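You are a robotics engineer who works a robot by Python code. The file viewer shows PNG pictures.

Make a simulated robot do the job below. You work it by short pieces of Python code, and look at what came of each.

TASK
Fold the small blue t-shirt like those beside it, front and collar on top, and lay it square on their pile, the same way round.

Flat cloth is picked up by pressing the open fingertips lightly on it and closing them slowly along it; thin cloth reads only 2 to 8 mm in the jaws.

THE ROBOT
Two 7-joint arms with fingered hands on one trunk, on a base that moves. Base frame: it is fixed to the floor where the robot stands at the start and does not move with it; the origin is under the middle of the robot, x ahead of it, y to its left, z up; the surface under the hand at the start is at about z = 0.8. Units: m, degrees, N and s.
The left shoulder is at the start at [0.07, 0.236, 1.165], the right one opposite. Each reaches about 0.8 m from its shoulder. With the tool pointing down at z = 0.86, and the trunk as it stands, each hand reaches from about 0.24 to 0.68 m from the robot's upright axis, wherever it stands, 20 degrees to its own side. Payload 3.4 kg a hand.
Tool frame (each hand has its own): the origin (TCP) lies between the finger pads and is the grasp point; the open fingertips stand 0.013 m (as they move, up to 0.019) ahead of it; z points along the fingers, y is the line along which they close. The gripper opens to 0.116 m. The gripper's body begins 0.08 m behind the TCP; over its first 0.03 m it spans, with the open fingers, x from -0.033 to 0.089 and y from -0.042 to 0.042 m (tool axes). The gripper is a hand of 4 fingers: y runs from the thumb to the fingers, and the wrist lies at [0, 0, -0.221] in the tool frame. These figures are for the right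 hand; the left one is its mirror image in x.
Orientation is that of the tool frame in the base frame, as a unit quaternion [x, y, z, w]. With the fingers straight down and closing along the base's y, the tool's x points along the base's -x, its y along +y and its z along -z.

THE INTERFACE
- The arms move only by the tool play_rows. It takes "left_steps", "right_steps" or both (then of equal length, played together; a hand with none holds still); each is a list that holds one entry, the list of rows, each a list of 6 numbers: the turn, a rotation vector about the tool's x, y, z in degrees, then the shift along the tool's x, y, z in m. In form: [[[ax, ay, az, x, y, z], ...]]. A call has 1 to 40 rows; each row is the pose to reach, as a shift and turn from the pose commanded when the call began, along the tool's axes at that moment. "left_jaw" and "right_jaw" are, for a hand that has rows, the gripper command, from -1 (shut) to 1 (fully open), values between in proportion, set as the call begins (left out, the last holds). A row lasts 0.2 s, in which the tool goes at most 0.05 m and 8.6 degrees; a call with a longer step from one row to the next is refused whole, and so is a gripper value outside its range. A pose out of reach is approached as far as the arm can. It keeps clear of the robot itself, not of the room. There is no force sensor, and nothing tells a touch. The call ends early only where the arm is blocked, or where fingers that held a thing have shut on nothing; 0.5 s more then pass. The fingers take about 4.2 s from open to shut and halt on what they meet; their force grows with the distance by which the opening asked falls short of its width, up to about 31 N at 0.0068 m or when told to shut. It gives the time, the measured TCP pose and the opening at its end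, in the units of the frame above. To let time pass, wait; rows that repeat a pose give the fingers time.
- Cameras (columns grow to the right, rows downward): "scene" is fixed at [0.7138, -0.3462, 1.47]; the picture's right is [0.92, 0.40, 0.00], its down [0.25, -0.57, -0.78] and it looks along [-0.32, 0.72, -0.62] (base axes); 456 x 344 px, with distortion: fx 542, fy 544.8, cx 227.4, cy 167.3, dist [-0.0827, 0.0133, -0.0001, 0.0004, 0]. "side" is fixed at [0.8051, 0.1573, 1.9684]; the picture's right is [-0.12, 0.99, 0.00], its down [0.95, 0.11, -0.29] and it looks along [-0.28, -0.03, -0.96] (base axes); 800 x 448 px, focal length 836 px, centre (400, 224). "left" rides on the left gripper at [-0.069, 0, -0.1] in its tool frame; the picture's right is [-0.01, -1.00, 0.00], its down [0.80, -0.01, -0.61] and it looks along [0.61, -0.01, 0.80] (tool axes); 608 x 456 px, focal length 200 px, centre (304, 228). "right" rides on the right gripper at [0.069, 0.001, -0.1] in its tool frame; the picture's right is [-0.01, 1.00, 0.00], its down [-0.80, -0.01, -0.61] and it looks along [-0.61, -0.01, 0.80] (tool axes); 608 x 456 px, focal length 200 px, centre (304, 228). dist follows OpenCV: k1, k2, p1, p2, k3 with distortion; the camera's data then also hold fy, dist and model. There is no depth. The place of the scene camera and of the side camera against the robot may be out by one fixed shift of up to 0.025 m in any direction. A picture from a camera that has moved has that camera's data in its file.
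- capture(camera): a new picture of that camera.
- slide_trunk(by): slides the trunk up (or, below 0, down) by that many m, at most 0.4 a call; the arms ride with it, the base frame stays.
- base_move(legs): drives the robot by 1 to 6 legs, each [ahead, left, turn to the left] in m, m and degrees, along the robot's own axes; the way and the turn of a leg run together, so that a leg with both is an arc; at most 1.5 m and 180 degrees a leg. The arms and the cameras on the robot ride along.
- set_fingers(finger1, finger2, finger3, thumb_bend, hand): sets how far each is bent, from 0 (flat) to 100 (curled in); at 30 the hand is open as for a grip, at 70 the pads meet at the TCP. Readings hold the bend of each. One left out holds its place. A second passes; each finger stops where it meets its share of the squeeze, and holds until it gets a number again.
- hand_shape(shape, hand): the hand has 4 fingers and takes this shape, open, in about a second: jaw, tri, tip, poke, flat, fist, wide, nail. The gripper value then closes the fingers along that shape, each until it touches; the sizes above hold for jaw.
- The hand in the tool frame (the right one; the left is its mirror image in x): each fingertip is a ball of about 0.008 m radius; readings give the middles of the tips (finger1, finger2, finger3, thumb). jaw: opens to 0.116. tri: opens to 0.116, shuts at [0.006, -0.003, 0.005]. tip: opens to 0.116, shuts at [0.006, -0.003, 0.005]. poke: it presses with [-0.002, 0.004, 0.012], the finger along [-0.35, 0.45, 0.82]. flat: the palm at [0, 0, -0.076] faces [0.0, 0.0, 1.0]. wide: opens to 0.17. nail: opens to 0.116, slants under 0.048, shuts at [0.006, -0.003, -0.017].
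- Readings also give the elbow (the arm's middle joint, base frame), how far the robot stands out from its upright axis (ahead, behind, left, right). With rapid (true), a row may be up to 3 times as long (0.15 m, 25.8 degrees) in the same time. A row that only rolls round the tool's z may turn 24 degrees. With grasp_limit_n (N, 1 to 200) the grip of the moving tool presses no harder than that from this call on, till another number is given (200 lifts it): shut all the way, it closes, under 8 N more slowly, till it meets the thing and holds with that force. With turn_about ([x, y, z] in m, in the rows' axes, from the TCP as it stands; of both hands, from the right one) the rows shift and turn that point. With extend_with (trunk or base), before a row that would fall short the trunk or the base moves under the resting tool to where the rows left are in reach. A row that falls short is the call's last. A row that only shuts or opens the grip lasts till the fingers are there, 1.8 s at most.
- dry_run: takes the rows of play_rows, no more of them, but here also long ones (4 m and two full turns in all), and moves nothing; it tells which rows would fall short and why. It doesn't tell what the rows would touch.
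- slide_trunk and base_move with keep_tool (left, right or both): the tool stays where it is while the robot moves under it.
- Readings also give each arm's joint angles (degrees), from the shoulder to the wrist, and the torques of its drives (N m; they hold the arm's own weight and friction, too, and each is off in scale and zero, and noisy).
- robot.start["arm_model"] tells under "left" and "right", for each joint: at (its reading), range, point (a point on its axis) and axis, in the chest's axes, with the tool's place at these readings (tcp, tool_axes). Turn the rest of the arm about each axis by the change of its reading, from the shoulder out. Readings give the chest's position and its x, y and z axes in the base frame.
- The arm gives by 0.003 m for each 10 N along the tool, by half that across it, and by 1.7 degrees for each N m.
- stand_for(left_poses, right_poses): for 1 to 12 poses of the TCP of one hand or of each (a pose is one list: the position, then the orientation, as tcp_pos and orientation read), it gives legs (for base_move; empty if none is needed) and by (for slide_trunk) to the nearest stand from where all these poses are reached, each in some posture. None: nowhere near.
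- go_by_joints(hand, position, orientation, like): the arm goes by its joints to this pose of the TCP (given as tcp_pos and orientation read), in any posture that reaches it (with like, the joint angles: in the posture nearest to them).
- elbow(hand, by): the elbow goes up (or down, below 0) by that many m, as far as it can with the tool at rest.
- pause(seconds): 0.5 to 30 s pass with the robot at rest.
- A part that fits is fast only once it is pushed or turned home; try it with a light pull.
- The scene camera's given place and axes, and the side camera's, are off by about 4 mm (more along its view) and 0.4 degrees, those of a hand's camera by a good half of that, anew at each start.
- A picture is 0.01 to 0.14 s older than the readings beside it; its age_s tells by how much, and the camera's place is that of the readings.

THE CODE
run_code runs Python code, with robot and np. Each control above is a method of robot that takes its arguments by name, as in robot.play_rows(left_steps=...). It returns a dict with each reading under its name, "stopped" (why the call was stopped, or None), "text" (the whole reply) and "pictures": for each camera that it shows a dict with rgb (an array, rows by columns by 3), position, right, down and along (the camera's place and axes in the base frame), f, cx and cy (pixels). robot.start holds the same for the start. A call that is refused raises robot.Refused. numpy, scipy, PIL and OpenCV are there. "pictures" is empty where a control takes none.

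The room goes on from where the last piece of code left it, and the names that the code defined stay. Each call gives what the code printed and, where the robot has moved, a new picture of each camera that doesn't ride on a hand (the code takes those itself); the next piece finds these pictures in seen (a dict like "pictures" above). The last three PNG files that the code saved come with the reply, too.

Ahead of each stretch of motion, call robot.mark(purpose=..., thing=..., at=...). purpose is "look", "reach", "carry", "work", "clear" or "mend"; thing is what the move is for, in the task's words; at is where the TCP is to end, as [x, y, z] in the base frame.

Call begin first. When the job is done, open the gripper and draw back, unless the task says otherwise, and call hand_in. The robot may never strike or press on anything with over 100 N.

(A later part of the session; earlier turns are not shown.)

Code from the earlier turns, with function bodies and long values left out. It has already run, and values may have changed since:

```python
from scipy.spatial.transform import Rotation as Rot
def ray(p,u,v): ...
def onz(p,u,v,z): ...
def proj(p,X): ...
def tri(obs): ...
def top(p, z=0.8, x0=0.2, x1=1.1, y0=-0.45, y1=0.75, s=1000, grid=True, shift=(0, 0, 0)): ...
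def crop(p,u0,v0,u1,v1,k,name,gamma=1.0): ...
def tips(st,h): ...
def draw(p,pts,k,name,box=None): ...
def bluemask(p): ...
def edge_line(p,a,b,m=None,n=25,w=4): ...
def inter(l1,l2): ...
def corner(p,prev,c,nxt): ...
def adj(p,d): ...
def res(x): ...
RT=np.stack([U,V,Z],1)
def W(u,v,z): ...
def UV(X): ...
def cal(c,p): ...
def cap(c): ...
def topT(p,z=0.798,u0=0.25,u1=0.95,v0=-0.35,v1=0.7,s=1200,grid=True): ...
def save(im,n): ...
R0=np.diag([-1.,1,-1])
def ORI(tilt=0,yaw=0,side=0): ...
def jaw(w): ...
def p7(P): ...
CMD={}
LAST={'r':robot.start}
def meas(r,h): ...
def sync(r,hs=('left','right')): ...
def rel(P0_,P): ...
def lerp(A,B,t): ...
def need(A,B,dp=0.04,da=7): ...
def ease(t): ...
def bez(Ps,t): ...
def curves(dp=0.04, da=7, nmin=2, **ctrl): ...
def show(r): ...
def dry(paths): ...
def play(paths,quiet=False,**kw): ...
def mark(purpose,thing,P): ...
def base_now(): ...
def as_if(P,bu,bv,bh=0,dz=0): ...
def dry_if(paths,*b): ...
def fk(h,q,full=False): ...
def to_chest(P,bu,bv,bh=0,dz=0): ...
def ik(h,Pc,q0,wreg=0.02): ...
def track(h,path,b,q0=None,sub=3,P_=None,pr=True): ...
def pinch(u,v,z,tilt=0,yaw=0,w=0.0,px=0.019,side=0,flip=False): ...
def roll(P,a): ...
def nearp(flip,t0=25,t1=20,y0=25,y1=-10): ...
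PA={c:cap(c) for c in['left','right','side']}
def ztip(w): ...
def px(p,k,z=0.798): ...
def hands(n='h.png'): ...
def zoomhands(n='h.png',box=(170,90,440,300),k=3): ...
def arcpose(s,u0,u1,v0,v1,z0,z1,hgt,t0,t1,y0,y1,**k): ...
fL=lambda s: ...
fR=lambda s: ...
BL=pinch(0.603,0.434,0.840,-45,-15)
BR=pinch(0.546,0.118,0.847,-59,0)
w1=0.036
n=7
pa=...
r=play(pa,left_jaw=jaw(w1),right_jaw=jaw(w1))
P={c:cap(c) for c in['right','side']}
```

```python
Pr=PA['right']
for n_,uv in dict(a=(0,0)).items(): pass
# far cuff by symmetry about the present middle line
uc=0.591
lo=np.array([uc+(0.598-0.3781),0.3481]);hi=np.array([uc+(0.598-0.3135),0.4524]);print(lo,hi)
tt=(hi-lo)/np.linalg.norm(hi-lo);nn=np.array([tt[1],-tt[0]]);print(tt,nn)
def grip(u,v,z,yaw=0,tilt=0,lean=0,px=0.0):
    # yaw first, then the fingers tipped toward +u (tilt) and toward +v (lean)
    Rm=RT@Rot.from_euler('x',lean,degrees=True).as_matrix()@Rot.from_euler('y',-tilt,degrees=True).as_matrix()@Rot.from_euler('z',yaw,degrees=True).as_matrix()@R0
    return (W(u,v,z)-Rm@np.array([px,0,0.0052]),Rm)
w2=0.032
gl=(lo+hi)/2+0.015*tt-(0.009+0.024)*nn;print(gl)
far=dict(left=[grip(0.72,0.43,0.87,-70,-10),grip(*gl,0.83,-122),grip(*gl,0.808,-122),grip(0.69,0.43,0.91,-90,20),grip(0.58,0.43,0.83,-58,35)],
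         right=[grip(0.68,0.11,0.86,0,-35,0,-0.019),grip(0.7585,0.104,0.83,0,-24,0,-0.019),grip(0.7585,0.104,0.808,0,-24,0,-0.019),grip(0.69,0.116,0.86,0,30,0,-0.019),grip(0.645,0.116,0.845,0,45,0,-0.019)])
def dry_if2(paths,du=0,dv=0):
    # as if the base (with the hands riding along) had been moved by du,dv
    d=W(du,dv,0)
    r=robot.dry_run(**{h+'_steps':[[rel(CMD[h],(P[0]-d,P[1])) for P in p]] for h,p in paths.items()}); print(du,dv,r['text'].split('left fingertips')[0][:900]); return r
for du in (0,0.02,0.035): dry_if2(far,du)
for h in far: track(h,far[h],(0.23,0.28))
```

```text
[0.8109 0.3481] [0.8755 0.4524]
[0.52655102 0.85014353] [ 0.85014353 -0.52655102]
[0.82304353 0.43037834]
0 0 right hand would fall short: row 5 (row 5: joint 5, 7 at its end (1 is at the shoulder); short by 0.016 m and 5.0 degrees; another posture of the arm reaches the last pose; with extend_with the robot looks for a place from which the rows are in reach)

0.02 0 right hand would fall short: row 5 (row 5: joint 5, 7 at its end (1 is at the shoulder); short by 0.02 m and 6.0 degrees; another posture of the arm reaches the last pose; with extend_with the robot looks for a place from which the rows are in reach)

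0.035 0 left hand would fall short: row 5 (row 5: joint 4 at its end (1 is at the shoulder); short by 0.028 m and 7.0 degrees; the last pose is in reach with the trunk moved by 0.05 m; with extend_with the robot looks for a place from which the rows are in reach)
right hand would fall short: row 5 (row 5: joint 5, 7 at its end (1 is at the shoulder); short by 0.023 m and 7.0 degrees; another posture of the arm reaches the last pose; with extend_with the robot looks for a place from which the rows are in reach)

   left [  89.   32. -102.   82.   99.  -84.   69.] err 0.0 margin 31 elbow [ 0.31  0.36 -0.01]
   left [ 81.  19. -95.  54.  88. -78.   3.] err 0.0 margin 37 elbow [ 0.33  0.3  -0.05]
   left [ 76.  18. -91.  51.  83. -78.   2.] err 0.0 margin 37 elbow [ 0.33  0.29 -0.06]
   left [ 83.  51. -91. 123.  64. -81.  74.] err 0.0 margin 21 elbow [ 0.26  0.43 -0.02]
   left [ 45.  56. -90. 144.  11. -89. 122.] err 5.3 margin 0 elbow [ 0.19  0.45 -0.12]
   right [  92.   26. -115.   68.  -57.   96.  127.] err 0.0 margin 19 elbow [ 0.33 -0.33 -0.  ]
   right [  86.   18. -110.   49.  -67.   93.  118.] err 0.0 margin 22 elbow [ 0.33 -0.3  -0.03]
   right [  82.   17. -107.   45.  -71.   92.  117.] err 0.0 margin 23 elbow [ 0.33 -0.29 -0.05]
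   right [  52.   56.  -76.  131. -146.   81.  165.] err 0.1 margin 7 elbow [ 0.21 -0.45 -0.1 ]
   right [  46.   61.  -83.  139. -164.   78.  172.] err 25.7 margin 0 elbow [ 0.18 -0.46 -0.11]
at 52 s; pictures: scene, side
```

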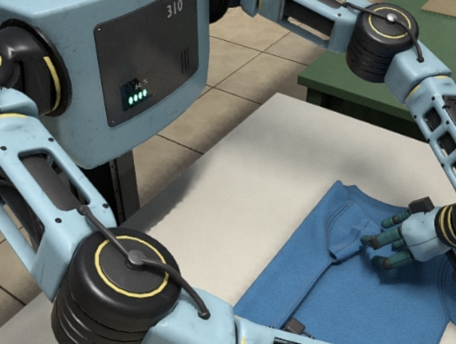

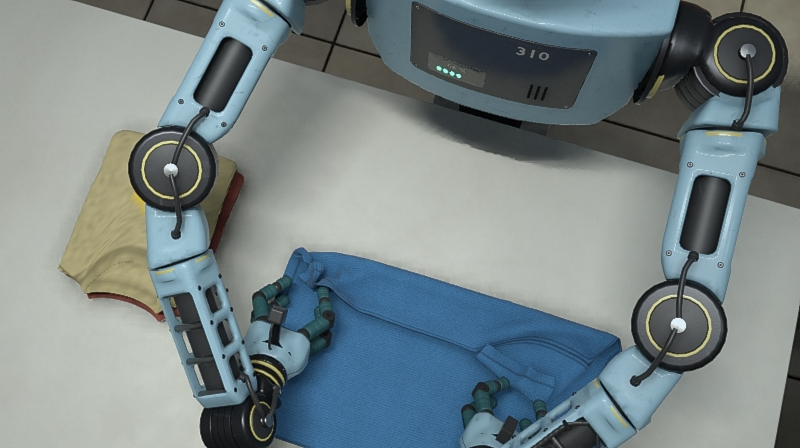

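```python
gr=np.array([0.7585,0.104])
EL=grip(*gl,0.832,-122);ER=grip(*gr,0.828,0,-22,0,-0.019)
pa=curves(left=[grip(0.675,0.425,0.85,-35,-30),grip(0.76,0.43,0.88,-85,-8),EL],right=[grip(0.645,0.112,0.83,0,-46,0,-0.019),grip(0.72,0.106,0.86,0,-28,0,-0.019),ER],dp=0.03,da=8)
print(len(pa['left']))
r=dry(pa)
if 'every row' in r['text']:
    mark('reach','far sleeve and hem of the blue t-shirt',EL)
    r=play(pa,left_jaw=jaw(w2),right_jaw=jaw(w2))
    P=hands();save(topT(cap('side'),0.801,0.35,0.85,0,0.65,1800),'a.png')
    save(np.hstack([topT(P['left'],0.801,0.70,0.93,0.3,0.55,2500),topT(P['right'],0.801,0.62,0.85,0.0,0.25,2500)]),'b.png')
```

```text
20
every row is in reach
left fingertips at the last pose, as now bent (base frame): [[0.893, 0.238, 0.834], [0.919, 0.266, 0.834], [0.88, 0.302, 0.833], [0.855, 0.273, 0.833]]
right fingertips at the last pose, as now bent (base frame): [[0.734, -0.007, 0.843], [0.769, -0.013, 0.829], [0.759, -0.064, 0.83], [0.725, -0.058, 0.843]]
left tcp [0.822  0.4285 0.8375] err [-1.  -1.9  0.3] w 0.0321 bend [59.0, 59.0, 59.0, 59.0] 
   tips [[0.8321, 0.3995, 0.8328], [0.8522, 0.4323, 0.8338], [0.8119, 0.4576, 0.8322], [0.7918, 0.4261, 0.8325]] 
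   q [81.1, 10.4, -95.3, 37.1, 90.1, -78.7, -4.9] elb [0.54  0.539 1.12 ]
right tcp [0.7421 0.1028 0.8404] err [-0.7 -1.2  0.5] w 0.0316 bend [59.0, 59.0, 59.0, 59.0] 
   tips [[0.7228, 0.127, 0.8431], [0.7582, 0.1265, 0.8289], [0.7575, 0.0796, 0.8299], [0.7242, 0.0782, 0.8428]] 
   q [83.2, 12.1, -106.4, 35.5, -70.8, 94.5, 112.1] elb [0.54  0.015 1.125]
t 57.5 stopped None base [0.201 0.279] -0.2 chest z 1.1651
at 58 s; pictures: scene, side, h.png, a.png, b.png
```

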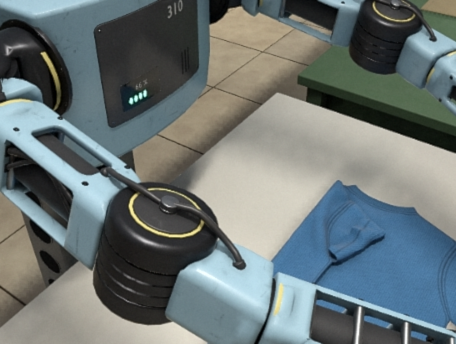

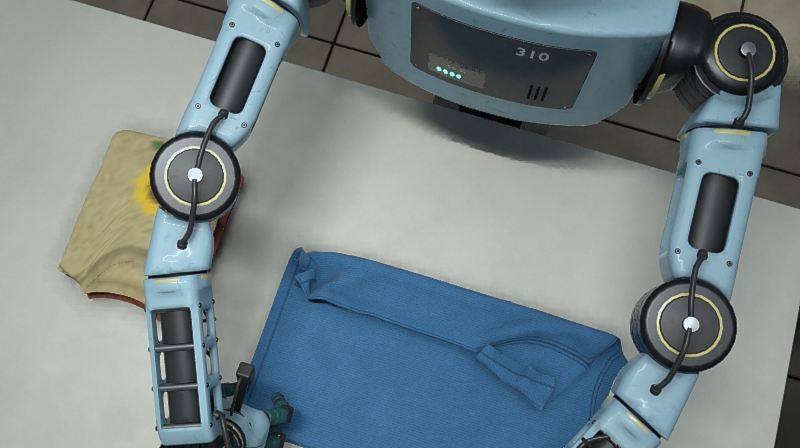

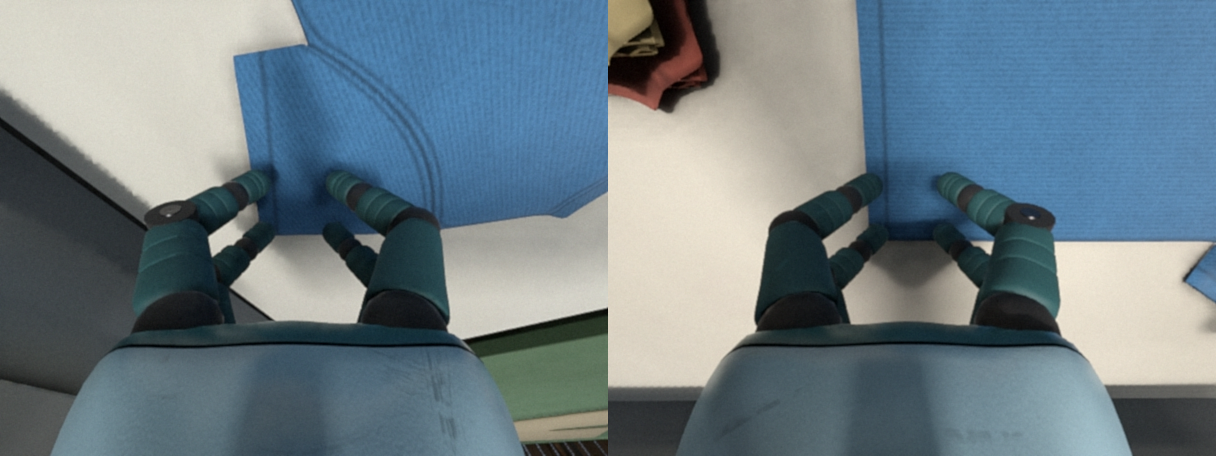

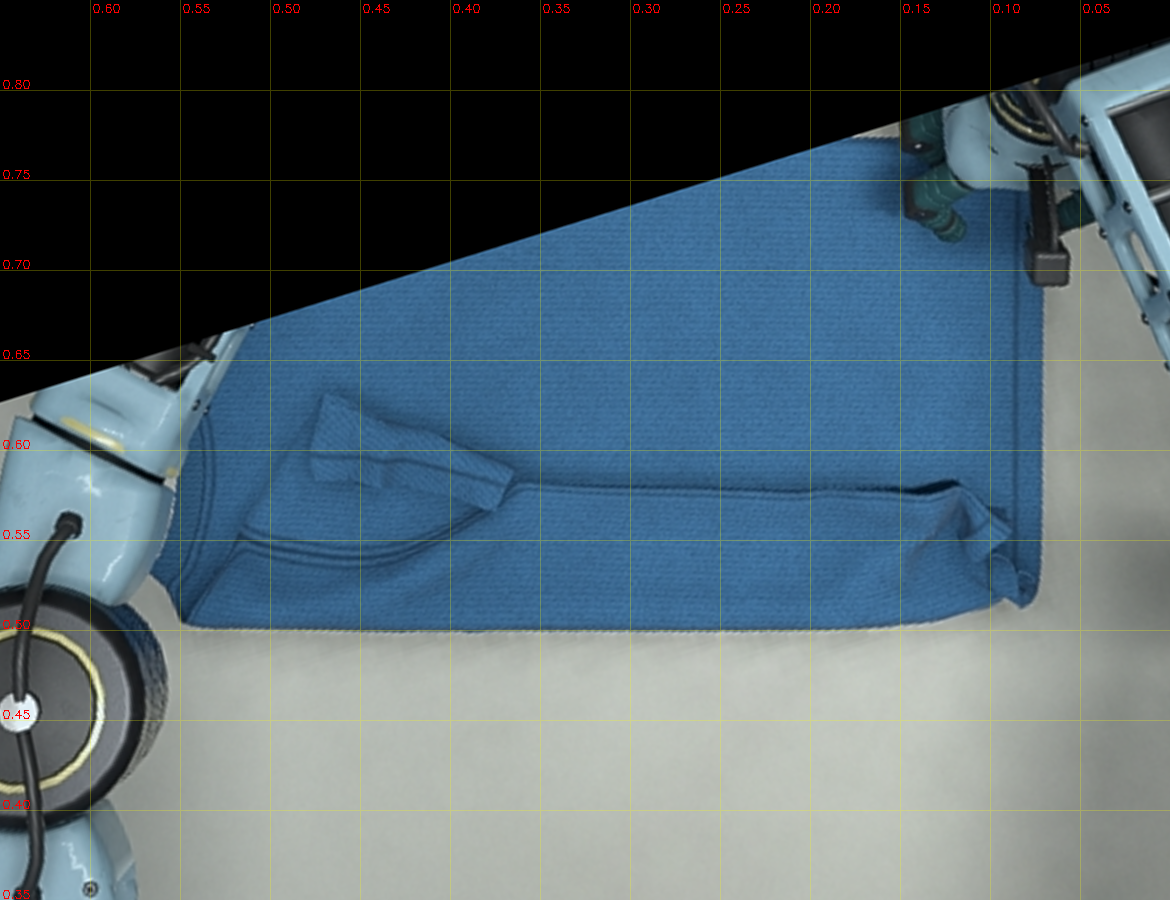

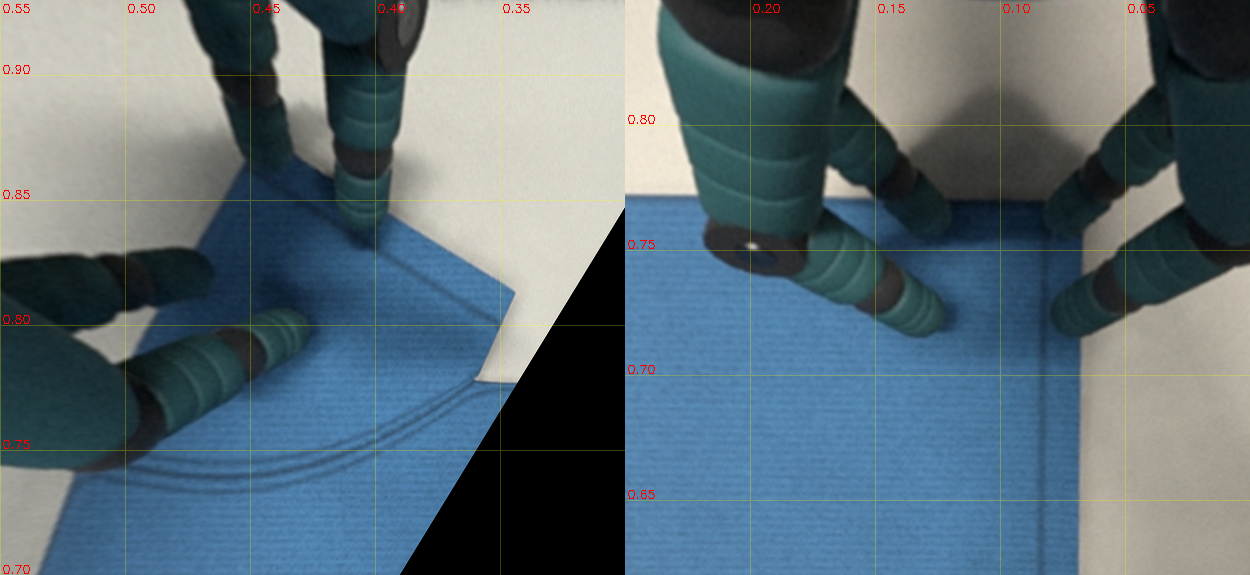

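```python
gl=gl+0.004*nn;gr=np.array([0.759,0.1015])
EL=grip(*gl,0.8075,-122);ER=grip(*gr,0.8075,0,-22,0,-0.019)
pa=curves(left=[EL],right=[ER],dp=0.009)
mark('reach','far sleeve and hem of the blue t-shirt',EL)
r=play(pa)
ez=[(meas(r,h)[0]-CMD[h][0])[2] for h in('left','right')]
if min(ez)>0.0012:
    n=7
    pa=dict(left=[grip(*(gl-nn*0.013*min(1,(i+1)/6)),0.808,-122) for i in range(n)],
            right=[grip(gr[0],gr[1]+0.011*min(1,(i+1)/6),0.808,0,-22,0,-0.019) for i in range(n)])
    mark('work','pinch far sleeve and hem of the blue t-shirt',pa['left'][-1])
    r=play(pa,left_jaw=-1,right_jaw=-1)
    print(r['left_fingertips'],r['right_fingertips'])
P=zoomhands()
```

```text
left tcp [0.8252 0.4267 0.8153] err [-1.2 -1.6  2.6] w 0.0324 bend [59.0, 59.0, 59.0, 59.0] 
   tips [[0.8354, 0.3981, 0.8114], [0.8554, 0.4305, 0.8116], [0.8151, 0.4559, 0.8099], [0.795, 0.4243, 0.8103]] 
   q [78.2, 5.0, -94.7, 26.8, 89.7, -76.8, -9.6] elb [0.538 0.512 1.107]
right tcp [0.7426 0.1013 0.8221] err [-0.8 -0.2  2.7] w 0.0316 bend [59.0, 60.0, 59.0, 59.0] 
   tips [[0.7233, 0.1254, 0.8247], [0.7592, 0.1251, 0.8108], [0.7588, 0.0769, 0.8109], [0.7247, 0.0766, 0.8244]] 
   q [80.6, 9.4, -106.6, 29.7, -71.3, 93.5, 109.1] elb [0.538 0.028 1.112]
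t 58.9 stopped None base [0.201 0.279] -0.2 chest z 1.1653
left tcp [0.8133 0.4335 0.8161] err [-2.1 -1.6  2.9] w 0.0 bend [67.0, 66.0, 72.0, 70.0] 
   tips [[0.8144, 0.4108, 0.8113], [0.8354, 0.443, 0.8112], [0.8196, 0.4525, 0.8105], [0.7988, 0.4206, 0.8105]] 
   q [80.0, 12.1, -98.7, 39.7, 92.0, -75.4, -3.9] elb [0.538 0.547 1.114]
right tcp [0.7423 0.1113 0.8226] err [-1.  -1.2  2.7] w 0.0 bend [70.0, 64.0, 72.0, 70.0] 
   tips [[0.7221, 0.1183, 0.823], [0.7587, 0.1283, 0.8122], [0.7579, 0.1091, 0.8099], [0.7235, 0.1065, 0.824]] 
   q [80.5, 7.8, -106.5, 28.6, -71.3, 93.6, 109.8] elb [0.539 0.035 1.112]
t 60.9 stopped None base [0.201 0.279] -0.2 chest z 1.1654
[[-0.0187, 0.0129, 0.0048], [0.0197, 0.0137, 0.0049], [0.0194, -0.0047, 0.0056], [-0.0187, -0.0055, 0.0056]] [[0.0189, 0.0069, 0.0071], [-0.019, 0.017, 0.0036], [-0.0192, -0.0022, 0.006], [0.018, -0.0049, 0.0057]]
at 61 s; pictures: scene, side, h.png
```

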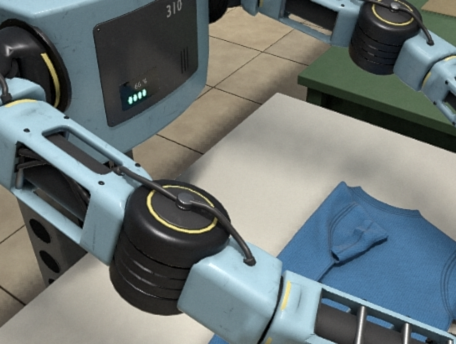

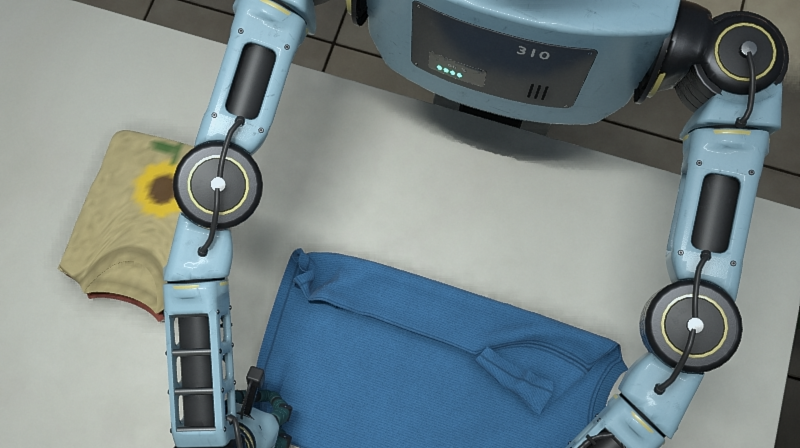

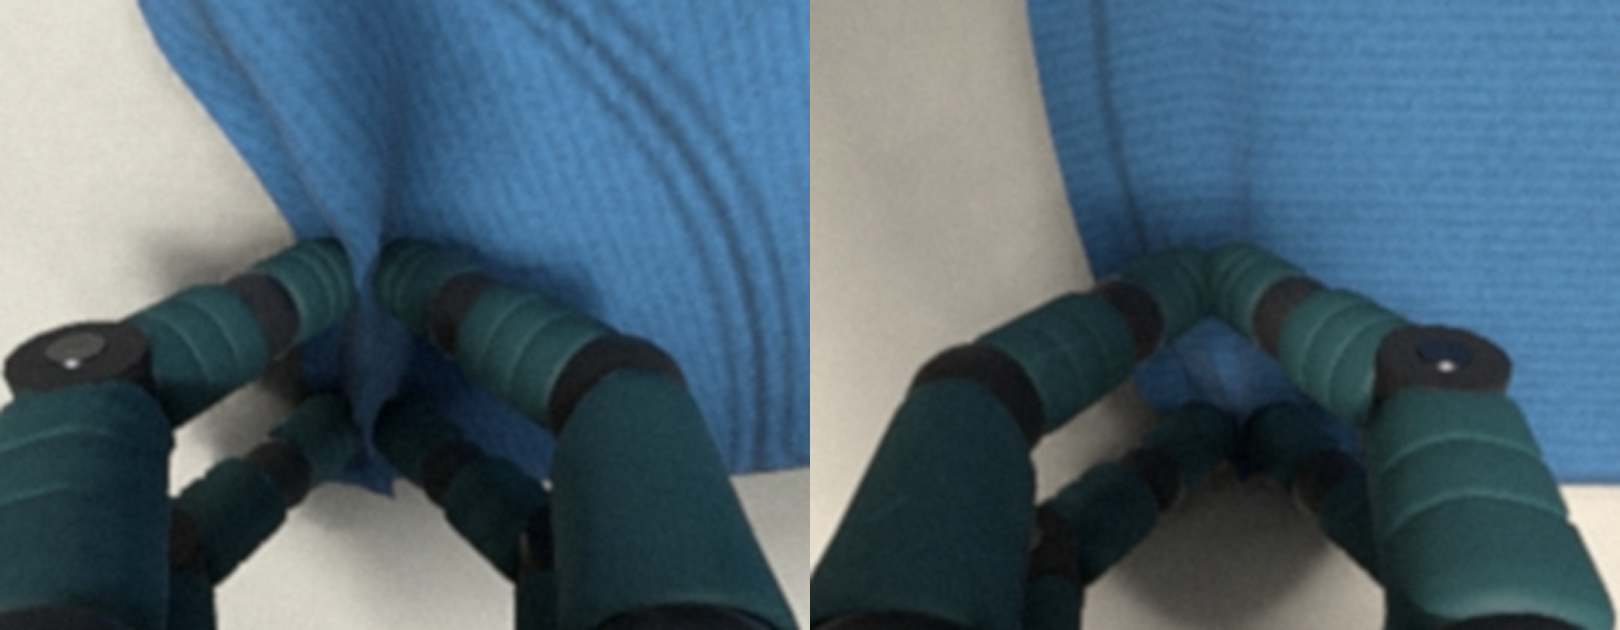

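```python
AL=grip(0.705,0.432,0.905,-92,15);AR=grip(0.699,0.1135,0.857,0,20,0,-0.019)
pa=curves(left=[grip(0.805,0.434,0.85,-118,2),grip(0.76,0.433,0.90,-105,8),AL],right=[grip(0.753,0.113,0.832,0,-14,0,-0.019),grip(0.725,0.1135,0.855,0,5,0,-0.019),AR],dp=0.018,da=6)
print(len(pa['left']))
r=dry(pa)
if 'every row' in r['text']:
    mark('work','fold far side of the blue t-shirt',AL)
    r=play(pa)
    print(r['left_fingertips'],r['right_fingertips'])
    P=hands();save(topT(cap('side'),0.801,0.35,0.85,0,0.65,1800),'a.png')
    fin=dict(left=[grip(0.64,0.43,0.885,-75,30),grip(0.585,0.43,0.83,-58,45)],right=[grip(0.67,0.1135,0.856,0,38,0,-0.019),grip(0.64,0.1135,0.845,0,46,0,-0.019)])
    for du in(-0.08,-0.12,-0.15): dry_if2(fin,du)
```

```text
12
every row is in reach
left fingertips at the last pose, as now bent (base frame): [[0.778, 0.272, 0.909], [0.787, 0.309, 0.909], [0.771, 0.312, 0.905], [0.763, 0.275, 0.905]]
right fingertips at the last pose, as now bent (base frame): [[0.674, -0.006, 0.843], [0.709, -0.004, 0.859], [0.706, -0.019, 0.859], [0.672, -0.015, 0.845]]
left tcp [0.7013 0.4305 0.911 ] err [-2.4 -1.5  1. ] w 0.0 bend [67.0, 67.0, 72.0, 70.0] 
   tips [[0.7143, 0.4113, 0.9095], [0.7145, 0.4492, 0.9092], [0.7005, 0.4499, 0.905], [0.6979, 0.4125, 0.9053]] 
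   q [95.6, 44.2, -102.5, 108.9, 76.8, -74.2, 65.3] elb [0.485 0.688 1.176]
right tcp [0.6777 0.1126 0.856 ] err [-1.7 -0.9  0.6] w 0.0 bend [70.0, 66.0, 73.0, 70.0] 
   tips [[0.6625, 0.1181, 0.8425], [0.6968, 0.1285, 0.8587], [0.6973, 0.1111, 0.8582], [0.6628, 0.1103, 0.8451]] 
   q [98.6, 47.9, -117.5, 117.4, -115.7, 62.7, 167.8] elb [ 0.471 -0.14   1.178]
t 66.3 stopped None base [0.201 0.279] -0.2 chest z 1.1607
[[-0.0187, 0.0129, 0.0048], [0.0192, 0.0116, 0.0052], [0.0194, -0.003, 0.0056], [-0.0181, -0.0041, 0.0046]] [[0.0189, 0.0054, 0.0076], [-0.0189, 0.0159, 0.004], [-0.0192, -0.0015, 0.0046], [0.0177, -0.0023, 0.0052]]
-0.08 0 right hand would fall short: row 2 (row 2: joint 5, 7 at its end (1 is at the shoulder); short by 0.006 m and 2.0 degrees; another posture of the arm reaches the last pose; with extend_with the robot looks for a place from which the rows are in reach)

-0.12 0 every row is in reach

-0.15 0 every row is in reach
at 68 s; pictures: scene, side, h.png, a.png
```

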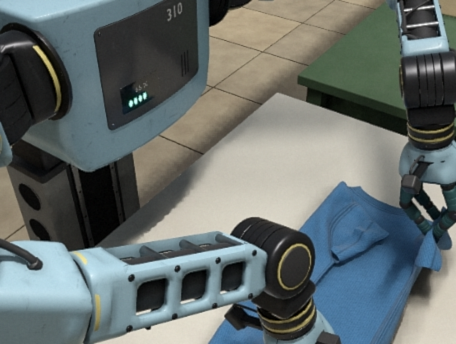

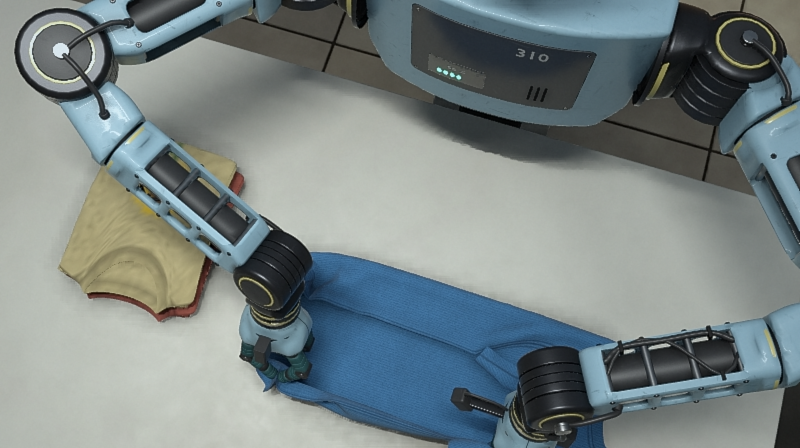

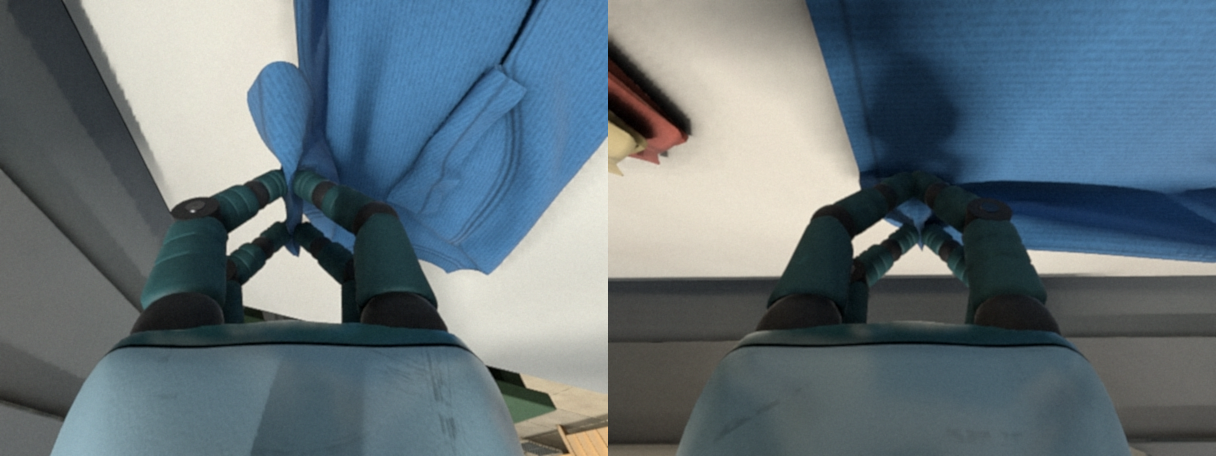

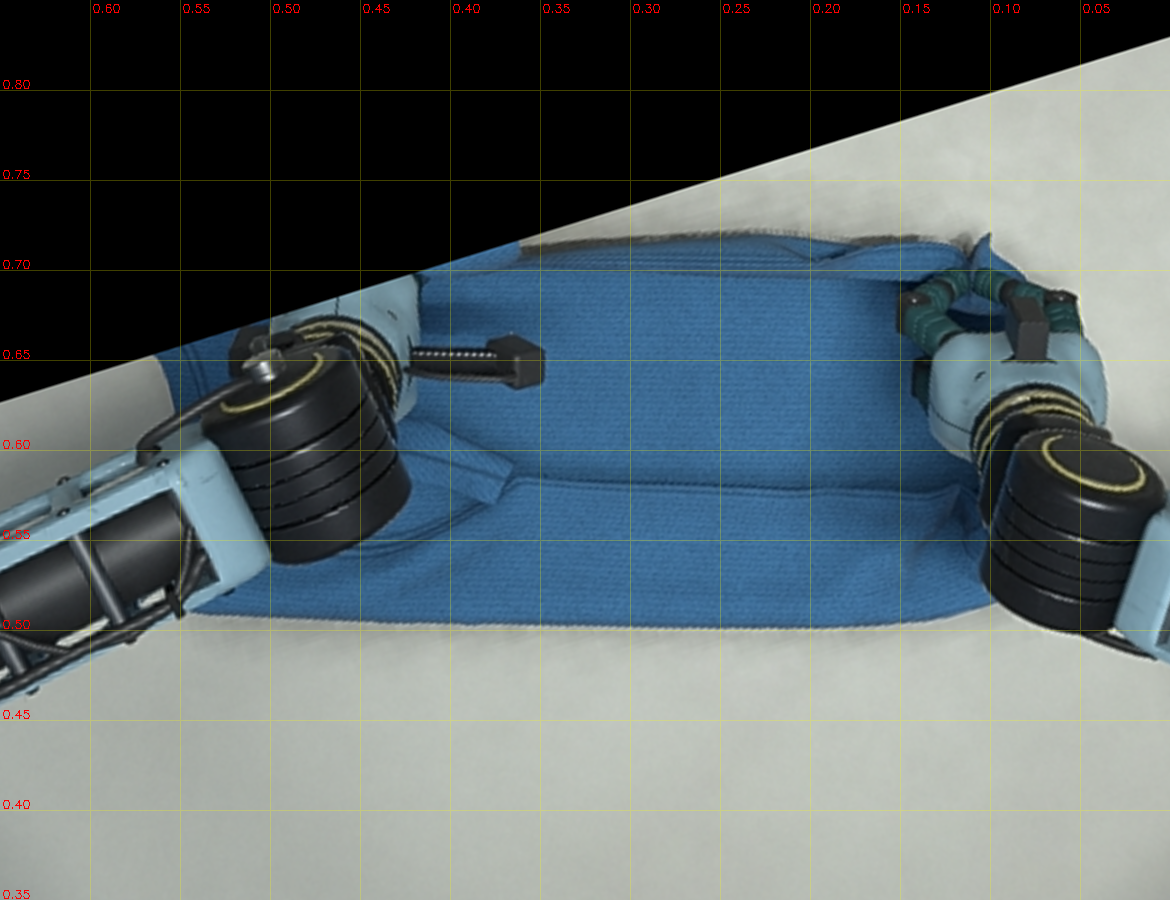

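```python
mark('work','fold far side of the blue t-shirt',CMD['left'])
r=robot.base_move(legs=[[-0.13,0,0]],keep_tool='both');LAST['r']=r;show(r)
BL=grip(0.605,0.438,0.855,-64,40);BR=grip(0.657,0.112,0.850,0,45,0,-0.019)
pa=curves(left=[grip(0.645,0.436,0.905,-78,28),BL],right=[grip(0.675,0.113,0.861,0,35,0,-0.019),BR],dp=0.016,da=6)
r=dry(pa)
if 'every row' in r['text']:
    mark('work','fold far side of the blue t-shirt',BL)
    r=play(pa)
    P=hands();save(topT(cap('side'),0.801,0.35,0.85,0,0.65,1800),'a.png');crop(cap('scene'),230,150,456,344,4,'c.png',0.8)
```

```text
left tcp [0.702  0.4305 0.9114] err [-1.7 -1.5  1.4] w 0.0 bend [67.0, 67.0, 72.0, 70.0] 
   tips [[0.715, 0.4113, 0.9099], [0.7152, 0.4492, 0.9096], [0.7012, 0.45, 0.9054], [0.6986, 0.4125, 0.9057]] 
   q [91.6, 26.1, -99.0, 68.8, 83.7, -71.7, 42.6] elb [0.399 0.612 1.163]
right tcp [0.6782 0.1126 0.8564] err [-1.2 -0.9  1. ] w 0.0 bend [70.0, 66.0, 73.0, 70.0] 
   tips [[0.663, 0.118, 0.8428], [0.6973, 0.1285, 0.8591], [0.6978, 0.1111, 0.8586], [0.6633, 0.1103, 0.8455]] 
   q [93.8, 32.8, -112.4, 82.1, -101.1, 57.6, 145.3] elb [ 0.384 -0.08   1.166]
t 71.7 stopped None base [0.075 0.279] -0.0 chest z 1.1605
every row is in reach
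left fingertips at the last pose, as now bent (base frame): [[0.687, 0.303, 0.868], [0.68, 0.339, 0.858], [0.669, 0.334, 0.849], [0.674, 0.299, 0.859]]
right fingertips at the last pose, as now bent (base frame): [[0.642, -0.001, 0.823], [0.668, 0.003, 0.852], [0.665, -0.013, 0.852], [0.64, -0.01, 0.825]]
left tcp [0.6009 0.4362 0.8599] err [-0.8 -1.8  0.9] w 0.0 bend [67.0, 67.0, 72.0, 70.0] 
   tips [[0.6191, 0.425, 0.869], [0.6058, 0.4585, 0.8572], [0.5951, 0.4516, 0.8494], [0.608, 0.419, 0.8601]] 
   q [83.1, 47.9, -107.2, 117.2, 32.4, -65.3, 114.3] elb [0.341 0.702 1.128]
right tcp [0.6396 0.1116 0.8414] err [-0.3 -0.4  1.2] w 0.0 bend [70.0, 66.0, 73.0, 70.0] 
   tips [[0.6315, 0.117, 0.8227], [0.6558, 0.1276, 0.8519], [0.6565, 0.1102, 0.8516], [0.6307, 0.1093, 0.8252]] 
   q [69.6, 48.0, -95.6, 109.0, -156.6, 61.6, 172.3] elb [ 0.33  -0.139  1.087]
t 74.8 stopped None base [0.075 0.279] -0.0 chest z 1.1608
at 76 s; pictures: scene, side, h.png, a.png, c.png
```

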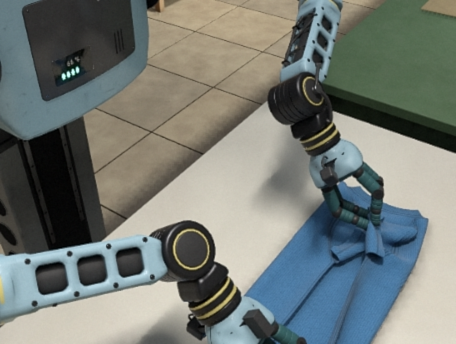

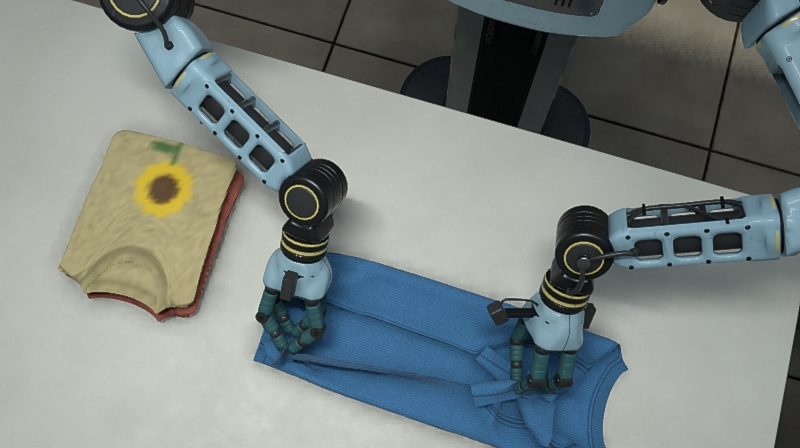

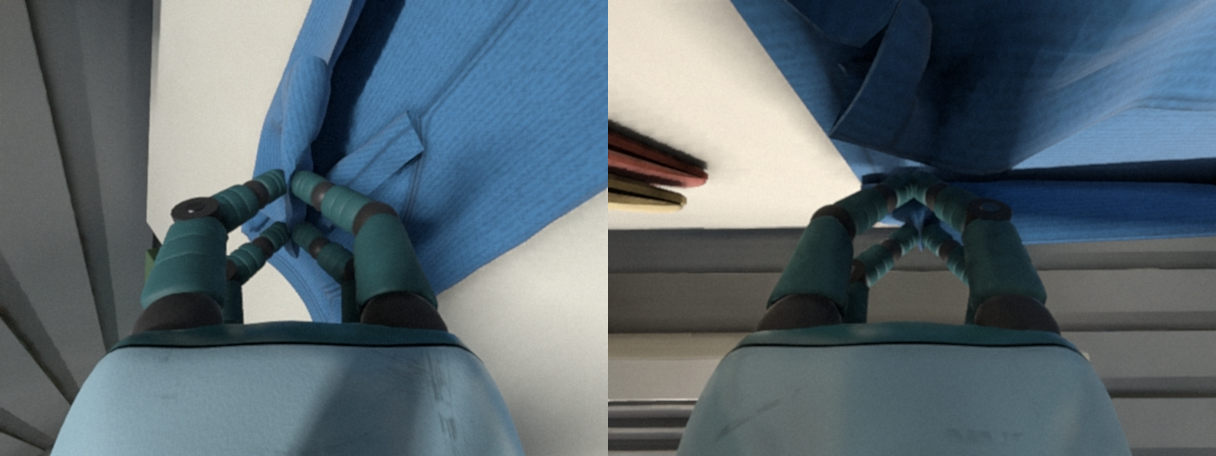

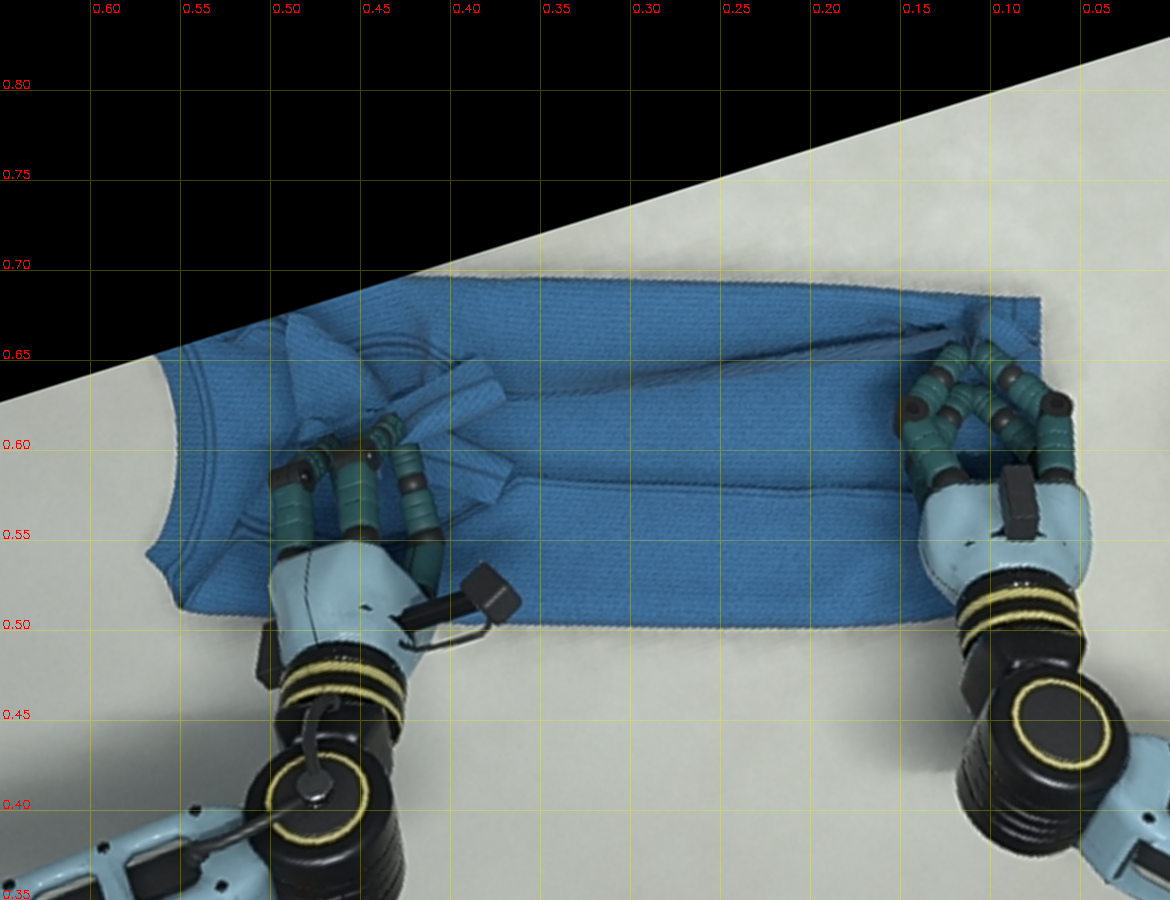

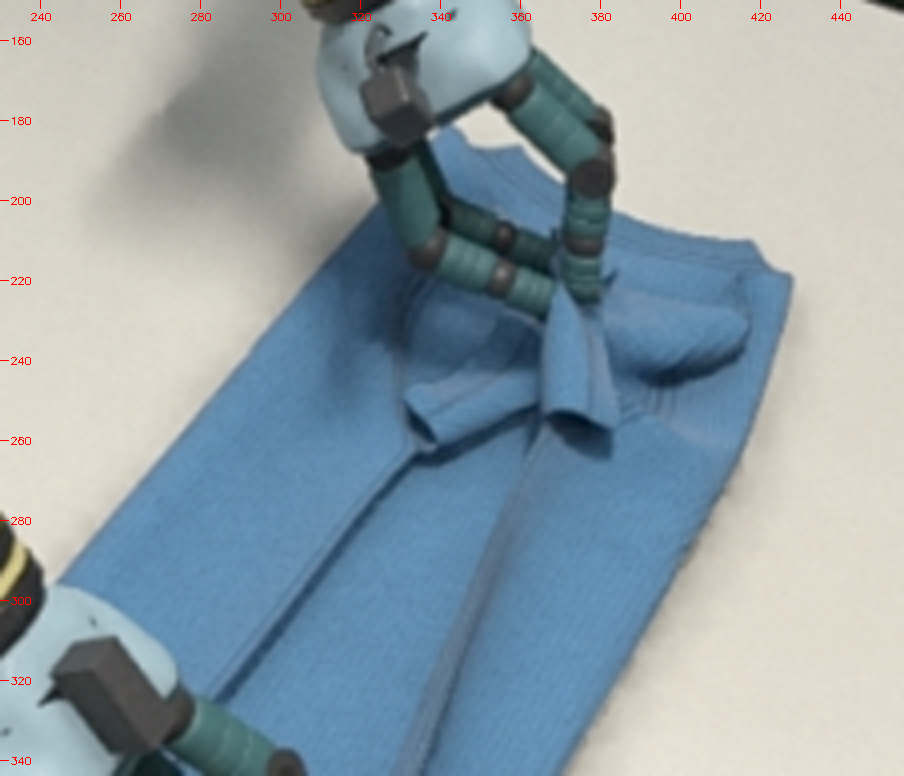

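```python
Cn=cap('scene')
for uv in [(428,218.5),(418,210),(424,240),(417,261),(400,290),(341,181),(359,186.5)]: print(uv,UV(onz(Cn,*uv,0.804)).round(3))
save(topT(Cn,0.805,0.45,0.75,0.2,0.62,2800),'a.png')
P=hands();crop(P['left'],200,40,460,330,4,'b.png',0.8)
```

```text
(428, 218.5) [0.679 0.552 0.804]
(418, 210) [0.657 0.563 0.804]
(424, 240) [0.69  0.497 0.804]
(417, 261) [0.696 0.445 0.804]
(400, 290) [0.694 0.374 0.804]
(341, 181) [0.508 0.558 0.804]
(359, 186.5) [0.543 0.563 0.804]
at 80 s; pictures: a.png, h.png, b.png
```

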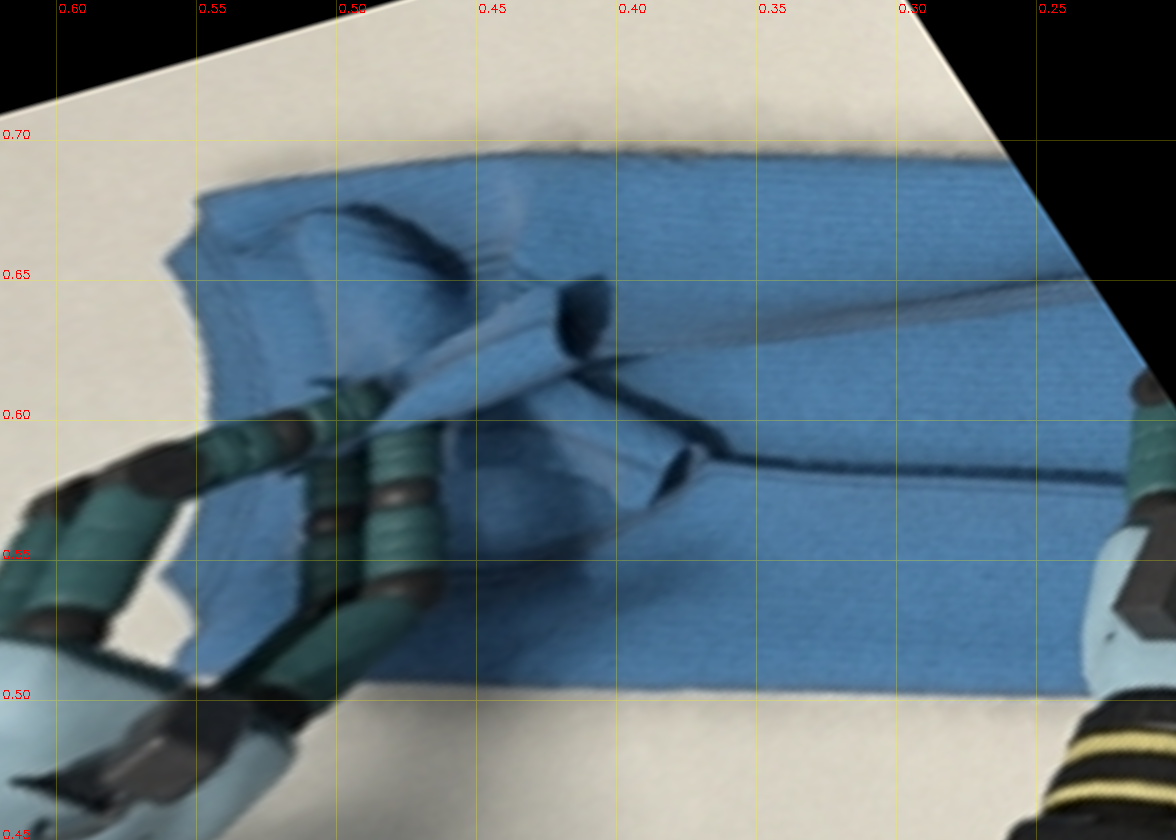

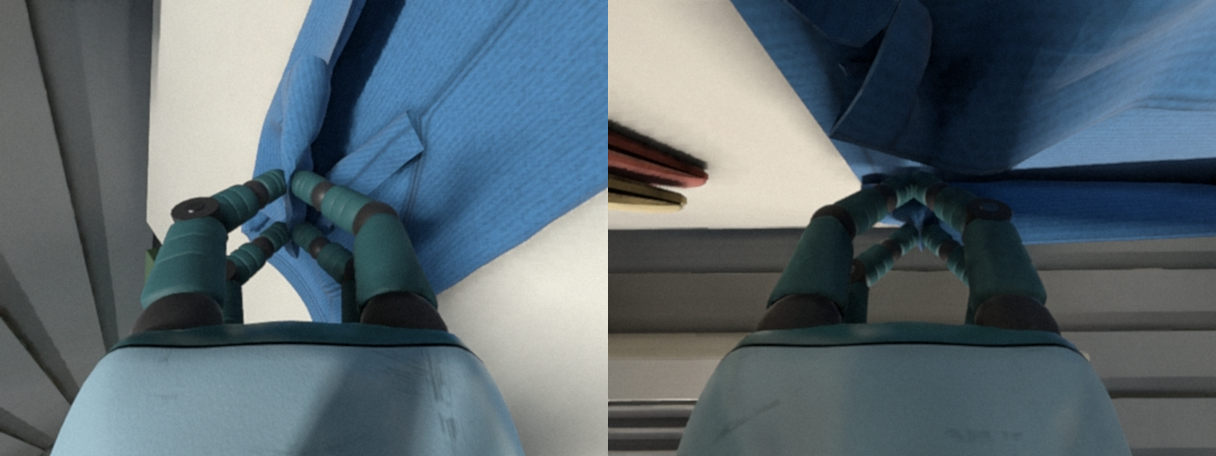

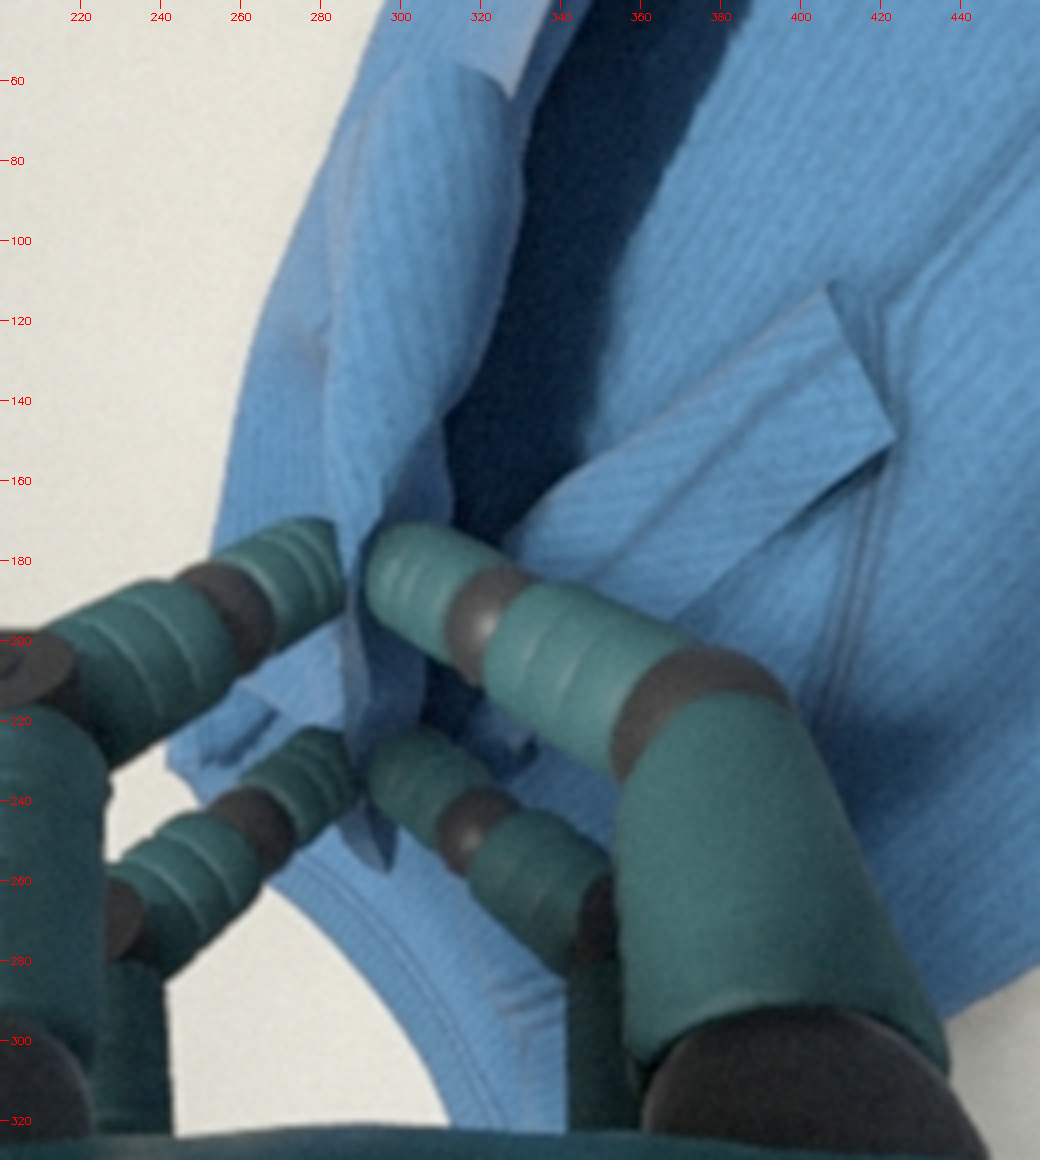

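```python
BL=grip(0.578,0.432,0.838,-50,38);BR=grip(0.645,0.110,0.847,6,45,0,-0.019)
pa=curves(left=[grip(0.585,0.434,0.853,-55,40),BL],right=[BR],dp=0.009)
n=7;w3=0.036
pb=dict(left=[grip(0.578-0.022*(i+1)/n,0.432,0.838+0.004*(i+1)/n,-50,38) for i in range(n)],right=[grip(0.645-0.026*(i+1)/n,0.110-0.004*(i+1)/n,0.847+0.002*(i+1)/n,6+6*(i+1)/n,45-4*(i+1)/n,0,-0.019) for i in range(n)])
r=dry({h:pa[h]+pb[h] for h in pa})
if 'every row' in r['text']:
    mark('work','fold far side of the blue t-shirt',BL)
    r=play(pa)
    save(topT(cap('side'),0.801,0.35,0.85,0,0.65,1800),'a.png');crop(cap('scene'),230,150,456,344,4,'c.png',0.8)
```

```text
every row is in reach
left fingertips at the last pose, as now bent (base frame): [[0.64, 0.311, 0.856], [0.627, 0.343, 0.841], [0.616, 0.335, 0.835], [0.629, 0.304, 0.849]]
right fingertips at the last pose, as now bent (base frame): [[0.6, -0.008, 0.823], [0.627, 0.004, 0.849], [0.627, -0.012, 0.851], [0.599, -0.017, 0.827]]
left tcp [0.574  0.4302 0.8435] err [-0.8 -1.8  1.4] w 0.0 bend [67.0, 67.0, 72.0, 70.0] 
   tips [[0.5942, 0.4241, 0.8532], [0.5746, 0.4524, 0.8372], [0.5652, 0.4425, 0.8311], [0.5843, 0.4148, 0.8459]] 
   q [78.1, 48.6, -104.5, 120.3, 30.9, -68.5, 128.4] elb [0.337 0.704 1.111]
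right tcp [0.6281 0.1069 0.8387] err [ 0.1 -1.1  1.4] w 0.0 bend [70.0, 66.0, 73.0, 70.0] 
   tips [[0.6198, 0.1103, 0.8196], [0.643, 0.1247, 0.848], [0.6449, 0.1075, 0.8491], [0.6195, 0.1028, 0.8227]] 
   q [67.1, 50.1, -94.0, 111.7, -158.6, 62.4, 166.3] elb [ 0.322 -0.146  1.081]
t 84.5 stopped None base [0.075 0.279] -0.0 chest z 1.1597
at 86 s; pictures: scene, side, a.png, c.png
```

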